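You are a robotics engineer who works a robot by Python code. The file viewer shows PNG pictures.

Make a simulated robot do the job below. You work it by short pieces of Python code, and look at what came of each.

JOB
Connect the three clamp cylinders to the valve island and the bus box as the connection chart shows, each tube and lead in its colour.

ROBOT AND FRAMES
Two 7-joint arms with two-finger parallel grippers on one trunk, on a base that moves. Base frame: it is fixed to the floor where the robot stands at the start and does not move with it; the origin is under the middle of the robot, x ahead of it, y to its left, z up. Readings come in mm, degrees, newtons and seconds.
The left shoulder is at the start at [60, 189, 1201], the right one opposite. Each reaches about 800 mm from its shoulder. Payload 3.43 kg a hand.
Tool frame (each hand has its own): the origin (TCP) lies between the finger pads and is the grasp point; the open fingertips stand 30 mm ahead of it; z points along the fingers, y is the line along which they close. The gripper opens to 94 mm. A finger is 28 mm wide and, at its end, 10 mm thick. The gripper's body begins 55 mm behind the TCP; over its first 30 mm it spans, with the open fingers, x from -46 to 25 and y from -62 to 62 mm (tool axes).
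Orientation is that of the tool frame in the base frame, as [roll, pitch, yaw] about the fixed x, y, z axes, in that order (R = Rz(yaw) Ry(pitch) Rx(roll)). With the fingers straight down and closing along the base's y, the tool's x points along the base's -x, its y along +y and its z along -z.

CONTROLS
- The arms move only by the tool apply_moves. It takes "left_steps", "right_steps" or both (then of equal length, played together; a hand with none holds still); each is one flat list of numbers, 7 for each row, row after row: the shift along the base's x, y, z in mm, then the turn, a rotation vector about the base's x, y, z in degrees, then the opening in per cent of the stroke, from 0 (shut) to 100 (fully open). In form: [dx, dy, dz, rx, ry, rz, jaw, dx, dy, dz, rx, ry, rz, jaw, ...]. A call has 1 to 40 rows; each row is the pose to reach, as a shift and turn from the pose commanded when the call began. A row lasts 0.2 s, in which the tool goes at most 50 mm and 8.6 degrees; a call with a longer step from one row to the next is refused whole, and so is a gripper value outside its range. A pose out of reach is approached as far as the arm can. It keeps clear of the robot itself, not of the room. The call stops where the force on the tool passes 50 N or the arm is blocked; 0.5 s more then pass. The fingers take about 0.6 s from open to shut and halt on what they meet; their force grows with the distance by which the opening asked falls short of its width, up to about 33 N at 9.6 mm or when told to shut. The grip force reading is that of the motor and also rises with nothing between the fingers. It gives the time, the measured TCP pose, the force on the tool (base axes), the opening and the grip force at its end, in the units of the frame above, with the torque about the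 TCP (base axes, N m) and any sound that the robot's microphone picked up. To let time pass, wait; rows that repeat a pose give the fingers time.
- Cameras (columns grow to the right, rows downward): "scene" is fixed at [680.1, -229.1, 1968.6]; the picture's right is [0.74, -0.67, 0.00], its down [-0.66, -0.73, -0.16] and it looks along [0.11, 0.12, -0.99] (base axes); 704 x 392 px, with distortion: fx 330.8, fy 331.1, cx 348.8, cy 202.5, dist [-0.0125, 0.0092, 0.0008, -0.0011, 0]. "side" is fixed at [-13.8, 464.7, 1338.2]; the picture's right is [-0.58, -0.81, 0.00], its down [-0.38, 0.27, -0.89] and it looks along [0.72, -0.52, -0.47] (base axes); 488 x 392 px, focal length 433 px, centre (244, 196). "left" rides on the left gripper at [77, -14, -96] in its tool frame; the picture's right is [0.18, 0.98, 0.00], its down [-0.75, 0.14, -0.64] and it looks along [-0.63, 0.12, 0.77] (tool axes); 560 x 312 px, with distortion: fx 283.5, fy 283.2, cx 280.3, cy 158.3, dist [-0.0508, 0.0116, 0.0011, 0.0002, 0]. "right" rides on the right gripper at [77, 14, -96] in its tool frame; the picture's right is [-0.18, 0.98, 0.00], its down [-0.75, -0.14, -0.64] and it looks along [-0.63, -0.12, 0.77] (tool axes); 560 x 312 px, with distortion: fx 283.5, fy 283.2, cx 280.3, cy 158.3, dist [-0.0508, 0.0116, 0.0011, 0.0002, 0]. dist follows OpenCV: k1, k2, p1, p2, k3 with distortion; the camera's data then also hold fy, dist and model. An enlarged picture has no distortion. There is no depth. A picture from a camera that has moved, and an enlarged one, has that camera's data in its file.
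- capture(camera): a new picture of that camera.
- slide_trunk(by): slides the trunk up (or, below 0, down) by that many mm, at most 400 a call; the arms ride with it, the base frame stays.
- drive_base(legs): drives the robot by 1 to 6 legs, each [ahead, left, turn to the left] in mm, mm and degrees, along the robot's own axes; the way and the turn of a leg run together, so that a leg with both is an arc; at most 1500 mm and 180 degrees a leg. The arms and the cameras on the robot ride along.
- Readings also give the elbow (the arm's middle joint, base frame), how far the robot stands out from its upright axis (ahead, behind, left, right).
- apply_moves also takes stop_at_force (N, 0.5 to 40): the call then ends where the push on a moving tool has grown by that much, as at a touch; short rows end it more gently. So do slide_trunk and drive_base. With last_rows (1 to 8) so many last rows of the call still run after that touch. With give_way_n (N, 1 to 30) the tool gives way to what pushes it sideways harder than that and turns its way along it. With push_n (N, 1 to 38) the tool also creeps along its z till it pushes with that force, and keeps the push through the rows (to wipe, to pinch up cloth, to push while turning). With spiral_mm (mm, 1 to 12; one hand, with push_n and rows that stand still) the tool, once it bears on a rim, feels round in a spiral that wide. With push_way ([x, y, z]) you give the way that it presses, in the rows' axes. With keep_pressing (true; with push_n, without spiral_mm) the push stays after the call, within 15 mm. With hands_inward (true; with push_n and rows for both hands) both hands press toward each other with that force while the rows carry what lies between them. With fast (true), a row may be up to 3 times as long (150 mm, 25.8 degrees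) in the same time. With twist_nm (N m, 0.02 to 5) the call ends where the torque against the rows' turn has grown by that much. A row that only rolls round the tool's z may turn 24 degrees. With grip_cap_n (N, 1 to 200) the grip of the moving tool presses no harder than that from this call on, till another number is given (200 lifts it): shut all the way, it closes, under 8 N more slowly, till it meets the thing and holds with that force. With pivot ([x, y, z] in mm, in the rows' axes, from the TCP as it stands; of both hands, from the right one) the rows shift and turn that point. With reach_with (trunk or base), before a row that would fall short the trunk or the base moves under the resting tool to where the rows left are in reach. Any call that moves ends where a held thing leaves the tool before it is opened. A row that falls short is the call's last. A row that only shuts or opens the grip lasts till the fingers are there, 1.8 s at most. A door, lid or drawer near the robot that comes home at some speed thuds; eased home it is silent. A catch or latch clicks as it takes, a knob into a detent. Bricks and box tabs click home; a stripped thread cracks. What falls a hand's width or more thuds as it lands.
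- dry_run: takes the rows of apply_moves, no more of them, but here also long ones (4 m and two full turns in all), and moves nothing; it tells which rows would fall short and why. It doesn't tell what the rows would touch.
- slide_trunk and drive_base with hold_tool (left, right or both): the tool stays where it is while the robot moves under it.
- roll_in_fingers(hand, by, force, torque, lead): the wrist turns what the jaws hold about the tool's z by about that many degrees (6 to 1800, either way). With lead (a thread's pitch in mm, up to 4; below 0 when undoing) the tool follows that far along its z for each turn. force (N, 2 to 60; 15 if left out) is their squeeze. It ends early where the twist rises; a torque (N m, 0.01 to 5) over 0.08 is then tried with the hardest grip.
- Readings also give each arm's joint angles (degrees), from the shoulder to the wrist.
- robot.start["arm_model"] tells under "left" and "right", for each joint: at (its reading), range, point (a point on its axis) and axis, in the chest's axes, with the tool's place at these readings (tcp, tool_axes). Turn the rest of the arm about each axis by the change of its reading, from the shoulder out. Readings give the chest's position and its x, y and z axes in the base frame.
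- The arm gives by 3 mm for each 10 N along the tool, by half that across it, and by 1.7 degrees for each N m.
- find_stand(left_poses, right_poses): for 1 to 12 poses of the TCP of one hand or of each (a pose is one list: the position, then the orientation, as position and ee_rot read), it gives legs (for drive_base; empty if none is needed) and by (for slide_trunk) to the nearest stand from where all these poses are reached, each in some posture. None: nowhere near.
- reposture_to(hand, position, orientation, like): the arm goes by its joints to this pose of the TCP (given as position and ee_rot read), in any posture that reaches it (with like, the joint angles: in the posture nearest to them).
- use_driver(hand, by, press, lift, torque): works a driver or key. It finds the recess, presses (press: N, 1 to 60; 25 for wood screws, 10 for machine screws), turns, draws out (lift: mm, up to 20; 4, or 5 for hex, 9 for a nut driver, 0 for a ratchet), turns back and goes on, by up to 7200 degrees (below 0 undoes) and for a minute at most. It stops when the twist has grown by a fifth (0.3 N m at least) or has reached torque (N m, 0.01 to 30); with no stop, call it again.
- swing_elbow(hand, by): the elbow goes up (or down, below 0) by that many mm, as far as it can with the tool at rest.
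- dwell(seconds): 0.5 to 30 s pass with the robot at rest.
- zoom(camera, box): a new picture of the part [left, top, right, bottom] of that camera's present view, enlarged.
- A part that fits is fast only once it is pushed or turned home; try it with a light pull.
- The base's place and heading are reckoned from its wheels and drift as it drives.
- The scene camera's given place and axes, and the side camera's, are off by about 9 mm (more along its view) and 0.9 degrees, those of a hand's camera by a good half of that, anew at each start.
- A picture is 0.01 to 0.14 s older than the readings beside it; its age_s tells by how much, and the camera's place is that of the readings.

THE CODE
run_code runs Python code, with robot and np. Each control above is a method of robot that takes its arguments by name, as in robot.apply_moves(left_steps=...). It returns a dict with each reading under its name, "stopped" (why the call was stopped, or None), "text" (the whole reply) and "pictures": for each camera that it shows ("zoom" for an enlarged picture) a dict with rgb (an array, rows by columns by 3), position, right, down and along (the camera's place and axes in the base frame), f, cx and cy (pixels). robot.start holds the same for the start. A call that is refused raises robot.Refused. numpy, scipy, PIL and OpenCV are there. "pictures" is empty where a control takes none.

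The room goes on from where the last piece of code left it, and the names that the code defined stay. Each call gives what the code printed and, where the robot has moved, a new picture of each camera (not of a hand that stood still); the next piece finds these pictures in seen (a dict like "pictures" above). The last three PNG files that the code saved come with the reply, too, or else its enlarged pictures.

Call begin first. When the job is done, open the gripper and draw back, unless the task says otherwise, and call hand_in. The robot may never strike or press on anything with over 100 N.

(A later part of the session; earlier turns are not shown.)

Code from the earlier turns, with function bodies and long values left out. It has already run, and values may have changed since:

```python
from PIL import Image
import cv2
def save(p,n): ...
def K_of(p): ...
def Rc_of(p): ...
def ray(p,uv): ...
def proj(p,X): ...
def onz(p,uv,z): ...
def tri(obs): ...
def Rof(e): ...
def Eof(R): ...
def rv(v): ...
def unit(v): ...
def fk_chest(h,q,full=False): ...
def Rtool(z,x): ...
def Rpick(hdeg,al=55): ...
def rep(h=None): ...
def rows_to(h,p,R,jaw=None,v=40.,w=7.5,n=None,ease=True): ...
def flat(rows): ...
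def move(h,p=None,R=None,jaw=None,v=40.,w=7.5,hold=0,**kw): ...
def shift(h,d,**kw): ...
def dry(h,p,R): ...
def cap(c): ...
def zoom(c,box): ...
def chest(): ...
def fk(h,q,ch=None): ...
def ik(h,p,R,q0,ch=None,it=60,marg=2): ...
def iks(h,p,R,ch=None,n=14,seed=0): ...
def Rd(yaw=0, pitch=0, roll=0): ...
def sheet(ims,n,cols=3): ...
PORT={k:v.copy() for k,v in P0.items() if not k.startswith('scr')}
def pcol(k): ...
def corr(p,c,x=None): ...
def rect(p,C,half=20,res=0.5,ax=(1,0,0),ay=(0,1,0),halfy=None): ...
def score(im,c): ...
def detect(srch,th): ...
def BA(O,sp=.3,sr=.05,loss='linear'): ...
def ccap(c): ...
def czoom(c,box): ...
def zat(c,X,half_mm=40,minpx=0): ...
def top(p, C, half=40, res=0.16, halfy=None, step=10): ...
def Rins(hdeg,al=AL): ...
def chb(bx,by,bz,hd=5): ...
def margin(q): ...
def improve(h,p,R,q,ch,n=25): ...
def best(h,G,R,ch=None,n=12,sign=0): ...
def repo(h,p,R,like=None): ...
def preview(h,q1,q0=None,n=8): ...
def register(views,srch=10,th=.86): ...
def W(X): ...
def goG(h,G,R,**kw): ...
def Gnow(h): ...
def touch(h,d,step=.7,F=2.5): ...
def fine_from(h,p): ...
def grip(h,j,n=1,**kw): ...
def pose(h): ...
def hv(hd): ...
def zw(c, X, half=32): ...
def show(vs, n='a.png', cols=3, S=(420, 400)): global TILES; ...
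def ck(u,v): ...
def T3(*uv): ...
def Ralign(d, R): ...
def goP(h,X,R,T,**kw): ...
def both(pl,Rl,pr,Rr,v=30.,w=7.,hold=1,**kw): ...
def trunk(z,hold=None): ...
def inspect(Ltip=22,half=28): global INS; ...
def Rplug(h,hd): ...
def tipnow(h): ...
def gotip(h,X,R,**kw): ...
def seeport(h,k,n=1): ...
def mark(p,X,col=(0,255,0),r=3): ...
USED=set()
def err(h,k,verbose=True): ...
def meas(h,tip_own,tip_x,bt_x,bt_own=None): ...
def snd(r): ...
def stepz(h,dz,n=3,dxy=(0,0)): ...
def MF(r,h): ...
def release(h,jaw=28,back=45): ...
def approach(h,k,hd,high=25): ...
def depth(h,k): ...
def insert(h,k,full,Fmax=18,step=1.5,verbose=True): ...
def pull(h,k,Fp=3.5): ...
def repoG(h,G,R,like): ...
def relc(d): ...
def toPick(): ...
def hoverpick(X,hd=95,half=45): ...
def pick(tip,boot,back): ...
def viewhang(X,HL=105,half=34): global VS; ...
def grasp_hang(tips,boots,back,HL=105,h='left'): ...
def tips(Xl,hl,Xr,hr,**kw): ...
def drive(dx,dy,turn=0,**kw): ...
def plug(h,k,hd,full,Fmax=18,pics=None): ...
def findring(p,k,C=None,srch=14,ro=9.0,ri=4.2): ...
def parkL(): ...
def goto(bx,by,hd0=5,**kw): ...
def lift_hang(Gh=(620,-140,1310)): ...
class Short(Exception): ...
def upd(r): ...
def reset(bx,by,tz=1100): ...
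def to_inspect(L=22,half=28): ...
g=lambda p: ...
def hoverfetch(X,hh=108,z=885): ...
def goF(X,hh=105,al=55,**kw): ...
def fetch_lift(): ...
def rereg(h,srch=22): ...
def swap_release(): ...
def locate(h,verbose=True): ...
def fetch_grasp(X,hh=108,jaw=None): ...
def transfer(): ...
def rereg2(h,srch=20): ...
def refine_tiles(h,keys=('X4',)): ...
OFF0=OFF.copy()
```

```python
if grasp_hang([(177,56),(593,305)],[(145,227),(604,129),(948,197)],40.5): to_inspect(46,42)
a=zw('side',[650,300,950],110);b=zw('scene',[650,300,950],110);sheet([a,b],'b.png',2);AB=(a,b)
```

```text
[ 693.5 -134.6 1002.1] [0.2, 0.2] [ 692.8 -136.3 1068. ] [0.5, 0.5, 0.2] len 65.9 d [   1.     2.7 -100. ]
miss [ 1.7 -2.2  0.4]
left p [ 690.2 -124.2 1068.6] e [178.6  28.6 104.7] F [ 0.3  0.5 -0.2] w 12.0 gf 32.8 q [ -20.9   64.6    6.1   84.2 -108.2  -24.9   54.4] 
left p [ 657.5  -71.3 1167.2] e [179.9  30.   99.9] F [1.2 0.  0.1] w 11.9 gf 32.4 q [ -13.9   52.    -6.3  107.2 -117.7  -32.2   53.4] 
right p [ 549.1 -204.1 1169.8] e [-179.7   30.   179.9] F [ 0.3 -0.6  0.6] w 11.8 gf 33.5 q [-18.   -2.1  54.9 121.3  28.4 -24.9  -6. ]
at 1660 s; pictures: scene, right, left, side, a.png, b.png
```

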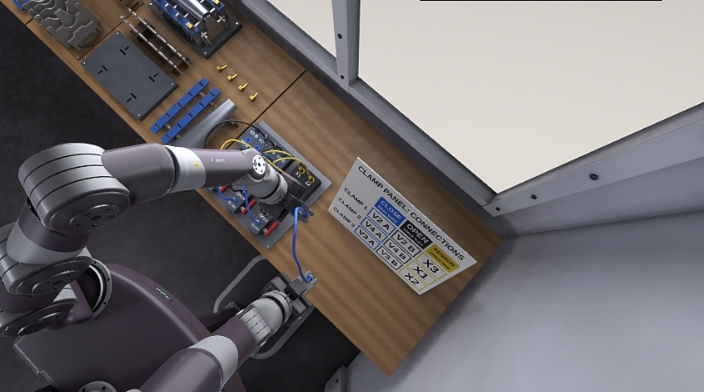

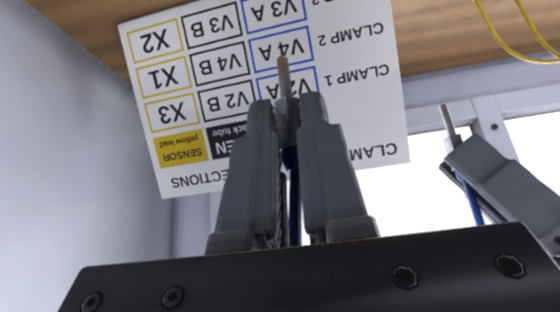

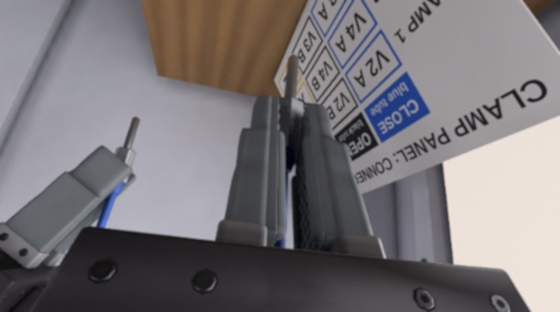

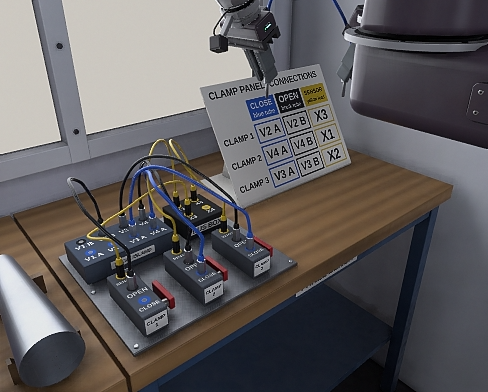

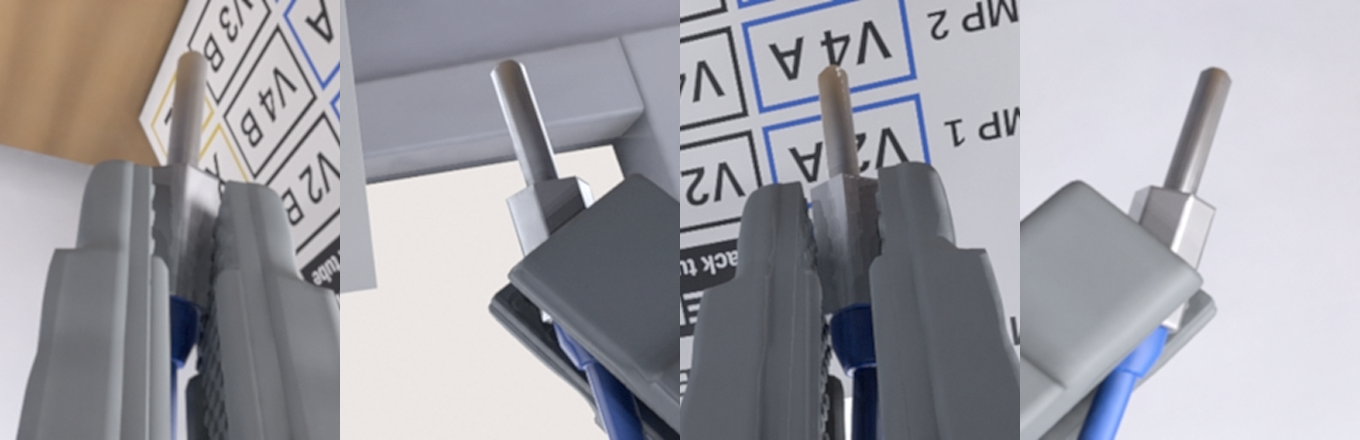

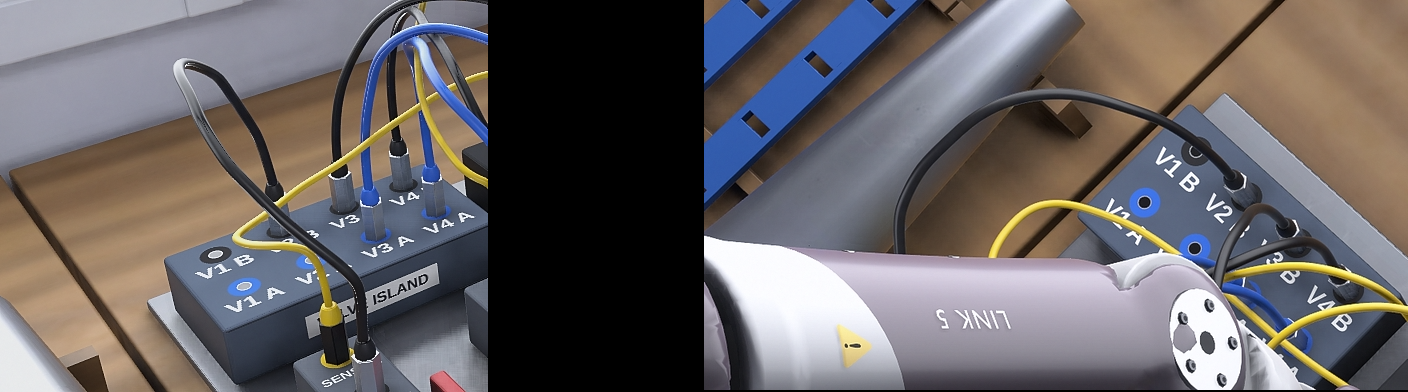

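```python
meas('left',(193,51),(505,61),(605,366));meas('right',(832,68),(1217,69),(1122,372))
goto(125,200)
tips([675,430,1120],100,[480,320,1120],185)
trunk(1290,'both')
tips([672,425,935],100,[455,310,1000],185,v=15,stop_at_force=5)
tips([678,360,925],100,[455,290,985],185,v=10,stop_at_force=5)
tips([684,305,897],100,[458,268,960],185,v=10,stop_at_force=5);rep();rereg2('left')
C=W(PORT['V2A'])
e=approach('left','V2A',100,high=20)
show([(zw('left',C,40),C),(zw('scene',[640,220,950],170),[640,220,950])],S=(500,400))
```

```text
left tip [22.5 -0.1 65.1] gap 0.0 tip on y=0 [22.6  0.  65.2] boot on y=0 [-11.    0.    7.6] len 66.7 angle from z 30.2
right tip [18.3 -0.1 66.9] gap 0.5 tip on y=0 [17.8  0.  66.6] boot on y=0 [-14.8   0.    9.8] len 65.4 angle from z 29.8
base [126.0, 196.7, 5.0] None
left p [681.7 316.1 965.8] e [-179.9   30.4  100. ] F [-0.5  0.2 -0.7] w 11.9 gf 33.4 q [  -1.8   75.7   -4.1   74.7 -130.6  -41.2   56.7] 
right p [ 439.2  266.4 1026.8] e [-179.9   29.7 -175.3] F [ 0.  -0.9  0.3] w 11.8 gf 33.2 q [-56.   25.5  39.2 111.8  61.7 -28.   -6.2] 
V1A [3.4 2.  0. ] 0.94
DR [-2.2 -9.7  0. ]
  fix [ 0.2 -0.2  0. ] [('V2A', 0.0, 0.93)]
at hover [ 1.  -0.3 19.5]
  e [-0.2  2.7  4.7]
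  e [-0.2 -0.7  3.5]
  e [-0.2 -0.6  3.6]
at 1693 s; pictures: scene, right, left, side, a.png
```

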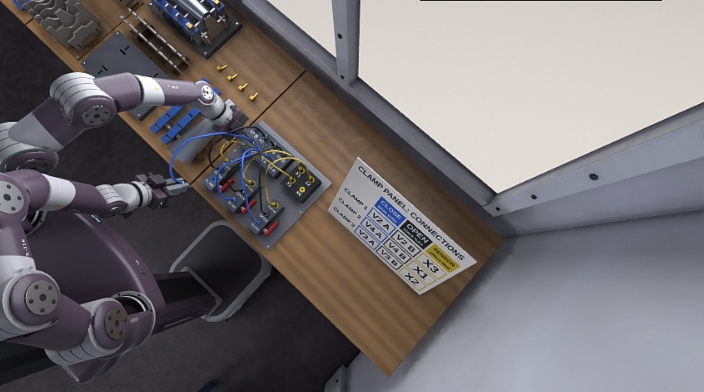

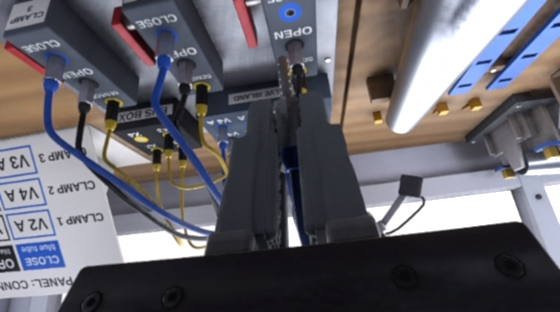

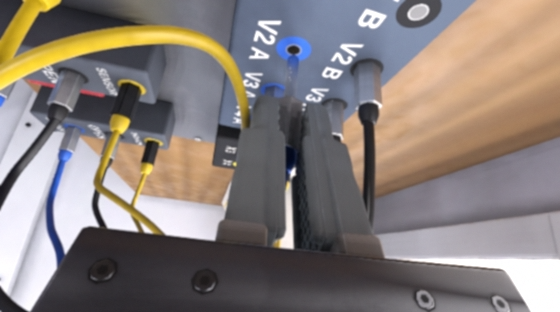

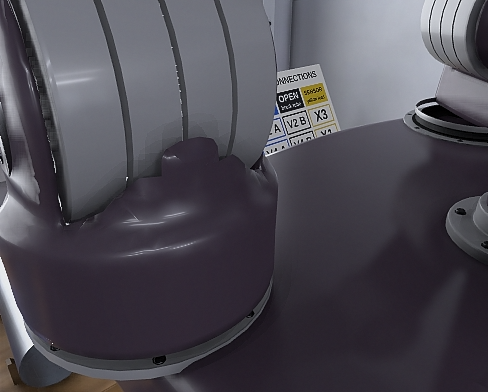

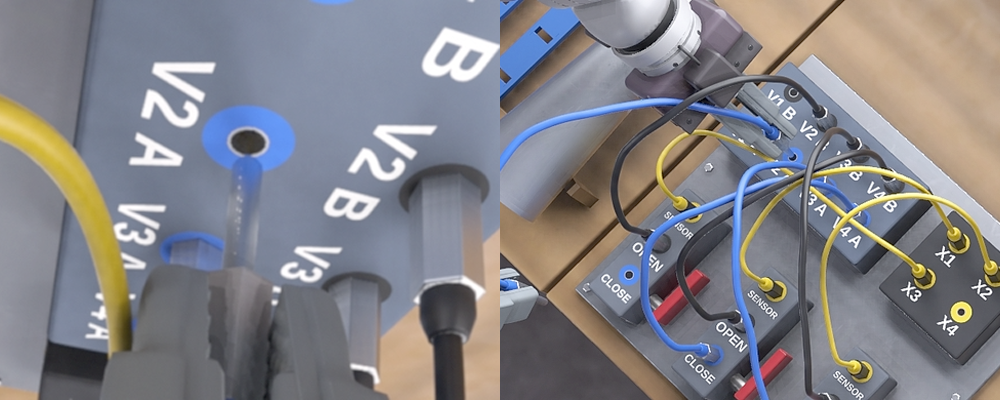

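```python
pics=[]
ok=insert('left','V2A',30,22);pics.append((zw('left',C,25),C))
if ok and pull('left','V2A'):
    release('left',jaw=24);USED.add('V2A')
    shift('left',hv(100)*80+[0,0,45],v=10,stop_at_force=4);shift('left',hv(100)*50+[0,0,50],v=12,stop_at_force=4);shift('left',[-20,30,70],v=30)
    R=Rplug('right',185);C=W(PORT['C1c'])
    gotip('right',C+[-20,0,50],R,v=12,stop_at_force=5);rep('right')
    e=approach('right','C1c',185,high=22)
    pics.append((mark(zw('right',C+[0,0,12],30),[tipnow('right')]),C))
pics.append((zw('scene',[640,220,950],170),[640,220,950]))
show(pics,S=(450,400))
```

```text
-2.4:[0 1 0] 0.0:[0 0 0] 2.2:[0 0 0] 2.4:[0 0 0] 4.1:[0 0 0] 6.2:[ 0  0 -1] 9.7:[ 1 -1  0] 10.5:[ 1 -1  1] 12.3:[-1 -2  3] 15.8:[ 0 -1  2] 17.4:[ 0 -1  3] 19.1:[-1  0  5] 19.7:[-2  0  8] 23.5:[-2  0 10] 24.0:[-3  0  9] 25.2:[-1 -1  9] 27.9:[-2 -1  9] 28.3:[ 0 -1  9] 29.8:[-1 -2  9]*['heard: snap'] 31.4:[-1 -2 10] 31.5:[-2 -2 14] 31.4:[-2 -2 16] 31.2:[-1  0 20]
V2A snap True depth 31.2 F [-1.5 -0.4 19.8]
pull [ 2.6  0.6 -6.2] depth 31.2 -> 30.1 []
right p [470.7 273.8 985.5] e [-179.4   29.9 -174.7] F [ 0.3  0.2 -0.3] w 11.8 gf 33.3 q [-51.5  34.3  40.3 102.2  56.7 -28.2  -6.1] 
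  fix [ 0.9 -3.2  0. ] [('C1c', 0.0, 0.95)]
at hover [ 1.8 -3.3 22.4]
  e [ 1.1 -0.2  2.9]
  e [-0.4  0.2  4.4]
at 1732 s; pictures: scene, right, left, side, a.png
```

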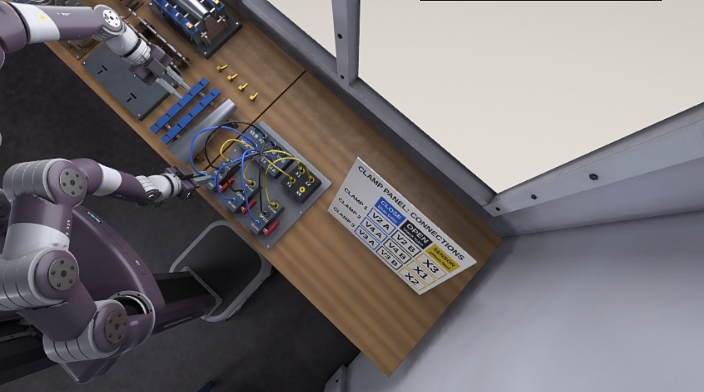

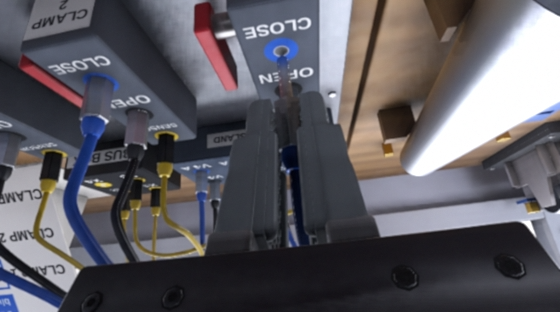

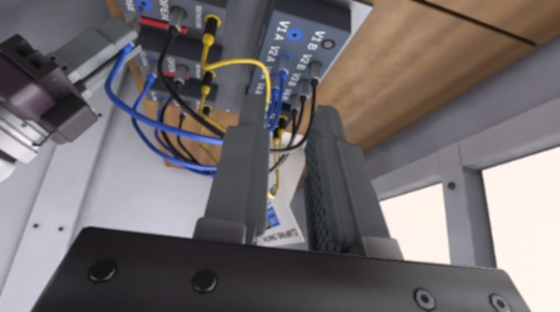

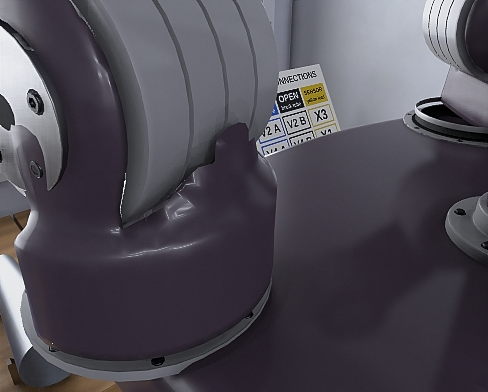

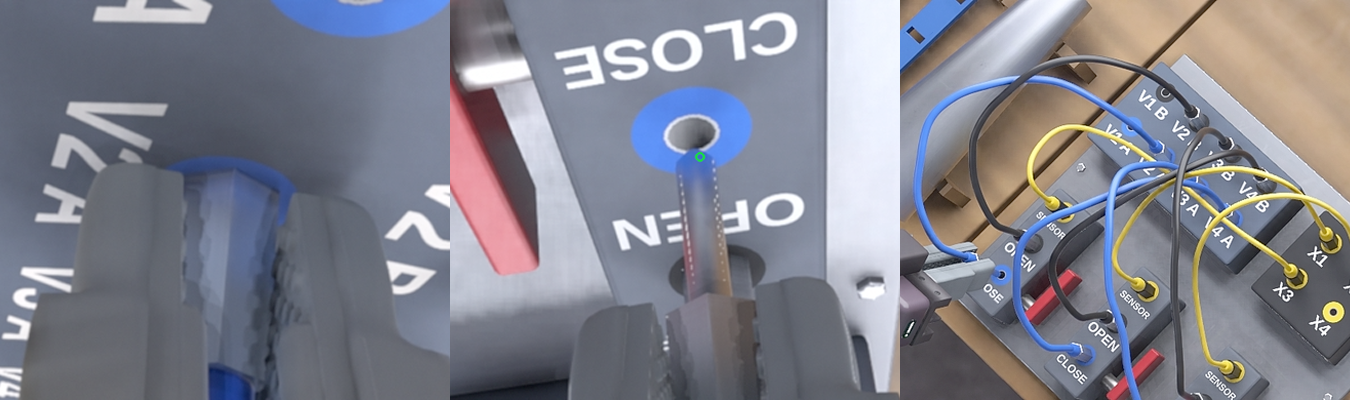

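```python
ok=insert('right','C1c',30,22)
if ok and pull('right','C1c'):
    release('right',jaw=26);USED.add('C1c');shift('right',hv(185)*20+[0,0,35],v=20)
    trunk(1400);goto(20,150)
    goG('right',relc([380,-130,-230]),Rins(180),v=35,jaw=100);goG('left',relc([370,400,-150]),Rins(130),v=35,jaw=100)
    goto(0,-20);upd(robot.dwell(seconds=5));rep()
    print(sorted(USED),len(USED))
    def big(p,s): return cv2.resize((255*(p['rgb']/255.)**.8).astype(np.uint8),None,fx=s,fy=s,interpolation=cv2.INTER_CUBIC)
    Image.fromarray(big(zat('scene',[635,190,900],200),1.8)).save('a.png')
    sheet([big(zat('side',X,45),1.15) for X in([715,260,885],[725,120,885],[550,285,885],[565,125,885])],'b.png',2)
    sheet([big(zat('scene',X,45),1.0) for X in([720,240,880],[735,90,880],[550,260,880],[565,100,880])],'c.png',2)
```

```text
-2.4:[0 0 0] -2.4:[0 0 0] -0.0:[0 0 0] 1.0:[0 0 0] 1.7:[0 0 0] 3.5:[1 0 1] 6.5:[3 0 1] 9.6:[2 1 0] 10.7:[1 0 1] 11.9:[1 0 3] 15.8:[0 0 3] 18.0:[0 0 3] 18.9:[ 0 -1  6] 19.3:[ 1 -1  9] 21.2:[ 1 -2 13] 24.5:[ 2 -1 10] 26.2:[ 1 -1  9] 28.1:[ 0 -2  9] 29.1:[ 0 -2  9]*['heard: snap'] 31.0:[ 1 -2 11] 31.0:[ 1 -2 14] 31.1:[ 1 -3 20]
C1c snap True depth 31.1 F [ 0.7 -3.1 19.7]
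pull [ 1.5  1.9 -4. ] depth 31.1 -> 31.2 []
base [18.2, 150.1, 5.0] None
base [-1.2, -22.7, 4.7] None
left p [ 320.1  427.3 1267.3] e [-179.8   29.9  130.1] F [ 0.2  0.  -0.4] w 93.9 gf 0.0 q [  52.5   34.     0.   109.7 -143.3  -52.5   45.5] 
right p [ 370.8 -115.1 1188.4] e [ 179.9   29.9 -179.8] F [-0.7 -1.   0.4] w 94.1 gf 0.0 q [-19.4   3.6  46.4 125.4  27.7 -25.8  -4. ] 
['C1c', 'C1o', 'C1s', 'C2c', 'C2o', 'C2s', 'C3c', 'C3o', 'C3s', 'V2A', 'V2B', 'V3A', 'V3B', 'V4A', 'V4B', 'X1', 'X2', 'X3'] 18
at 1770 s; pictures: scene, right, left, side, a.png, b.png, c.png
```

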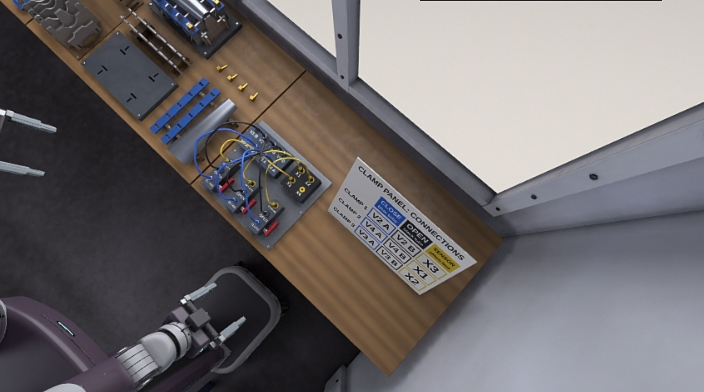

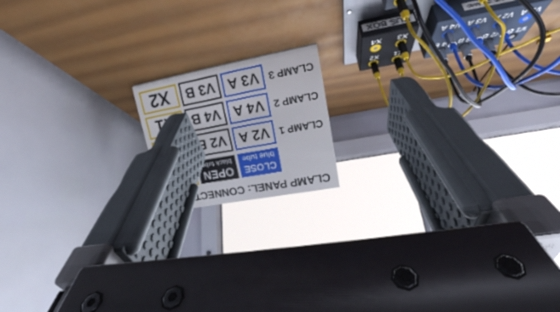

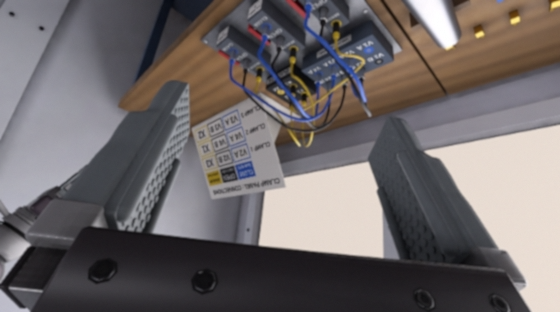

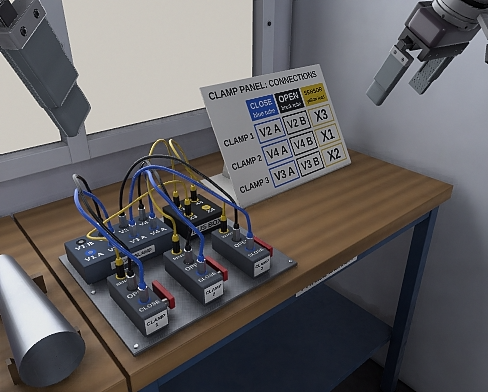

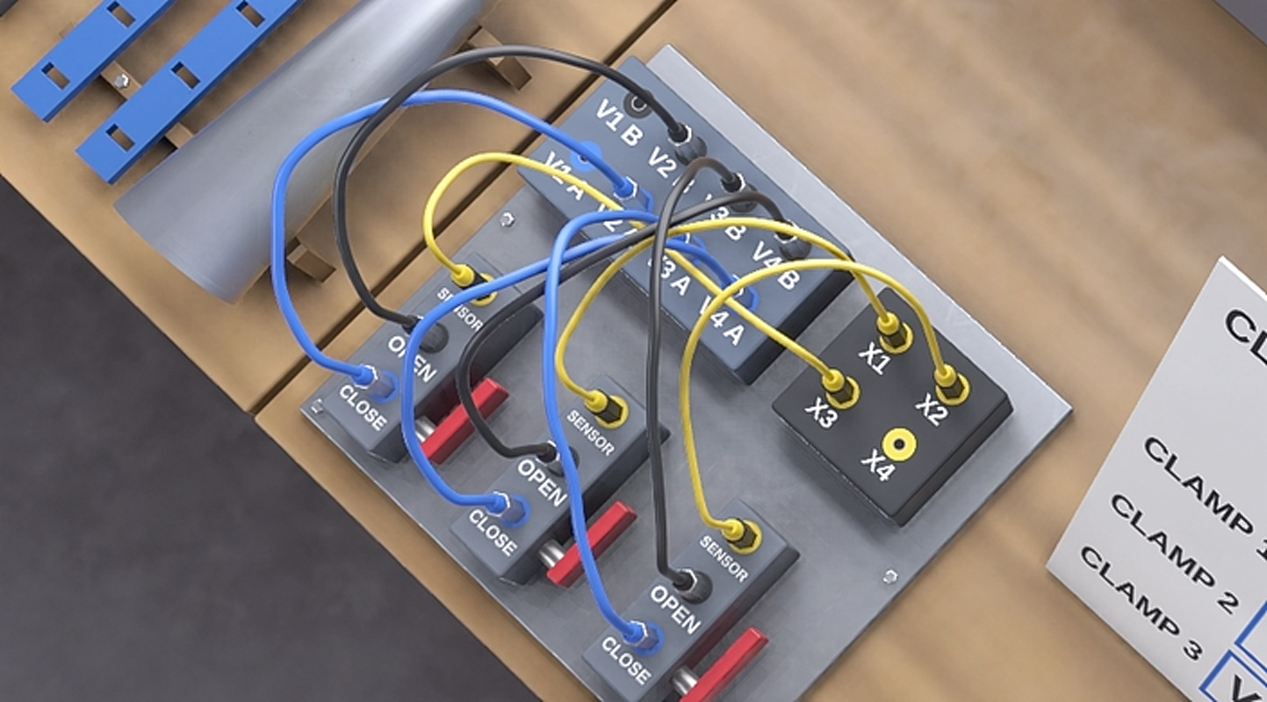

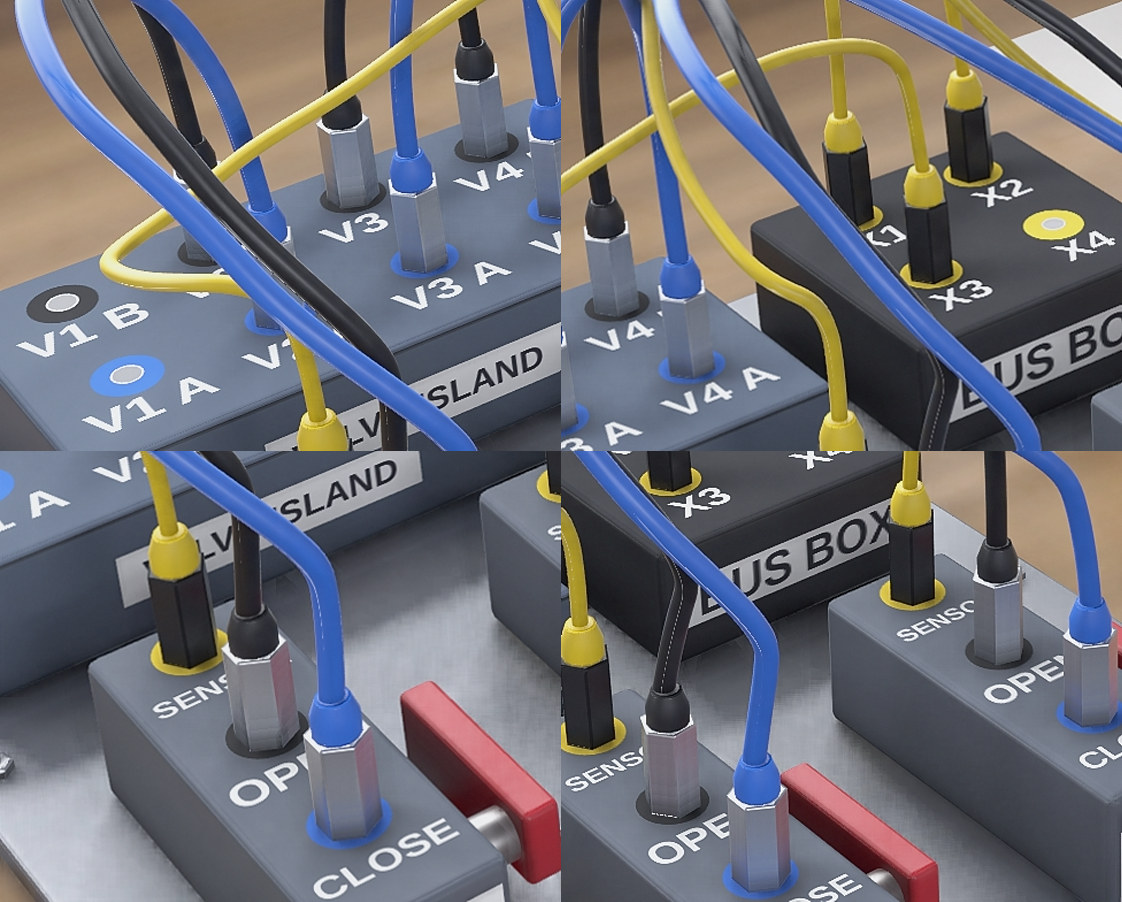

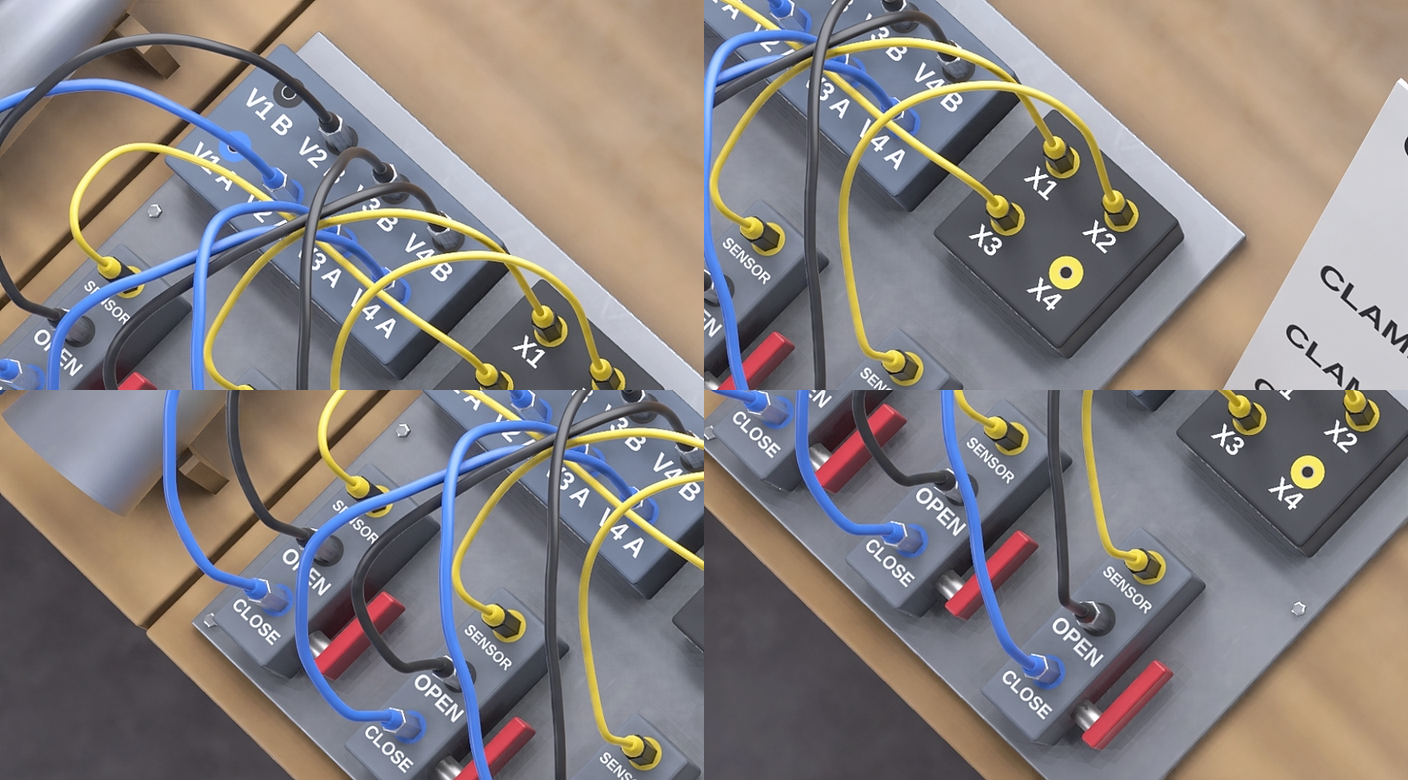

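```python
n=robot.capture(camera='scene')['pictures']['scene']['rgb'];o=robot.start['pictures']['scene']['rgb']
n2=robot.capture(camera='side')['pictures']['side']['rgb'];o2=robot.start['pictures']['side']['rgb']
def sh(a,b,box):
    g=lambda x:cv2.cvtColor(x[box[1]:box[3],box[0]:box[2]],cv2.COLOR_RGB2GRAY).astype(np.float32)
    return np.round(cv2.phaseCorrelate(g(a),g(b))[0],2)
print('chart scene',sh(o,n,(355,185,455,275)),'chart side',sh(o2,n2,(290,85,345,175)),'cone side',sh(o2,n2,(0,260,70,390)),'left bench',sh(o,n,(90,0,250,100)),'brass',sh(o,n,(210,58,265,104)))
d=np.clip(np.abs(cv2.GaussianBlur(n,(0,0),.8).astype(int)-cv2.GaussianBlur(o,(0,0),.8).astype(int))*4,0,255).astype(np.uint8)
Image.fromarray(cv2.resize(d[:,:540],None,fx=1.8,fy=1.8)).save('a.png')
```

```text
chart scene [ 0. -0.] chart side [0. 0.] cone side [-0.   0.6] left bench [-0. -0.] brass [0. 0.]
at 1770 s; pictures: a.png
```

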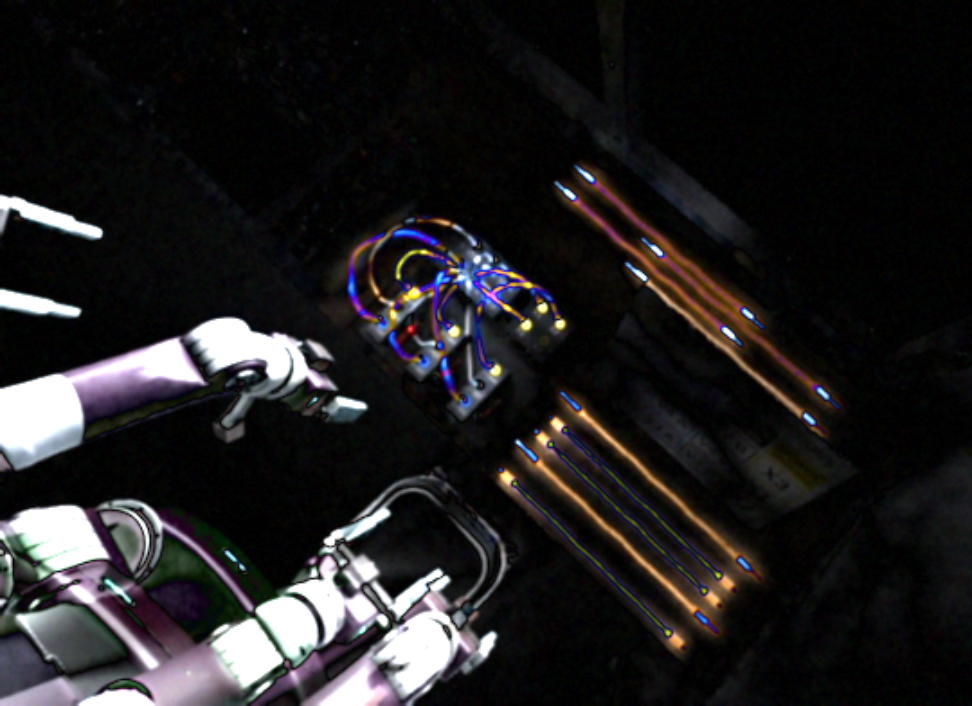

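Request:
hand_in()

```text
Handed in.
```

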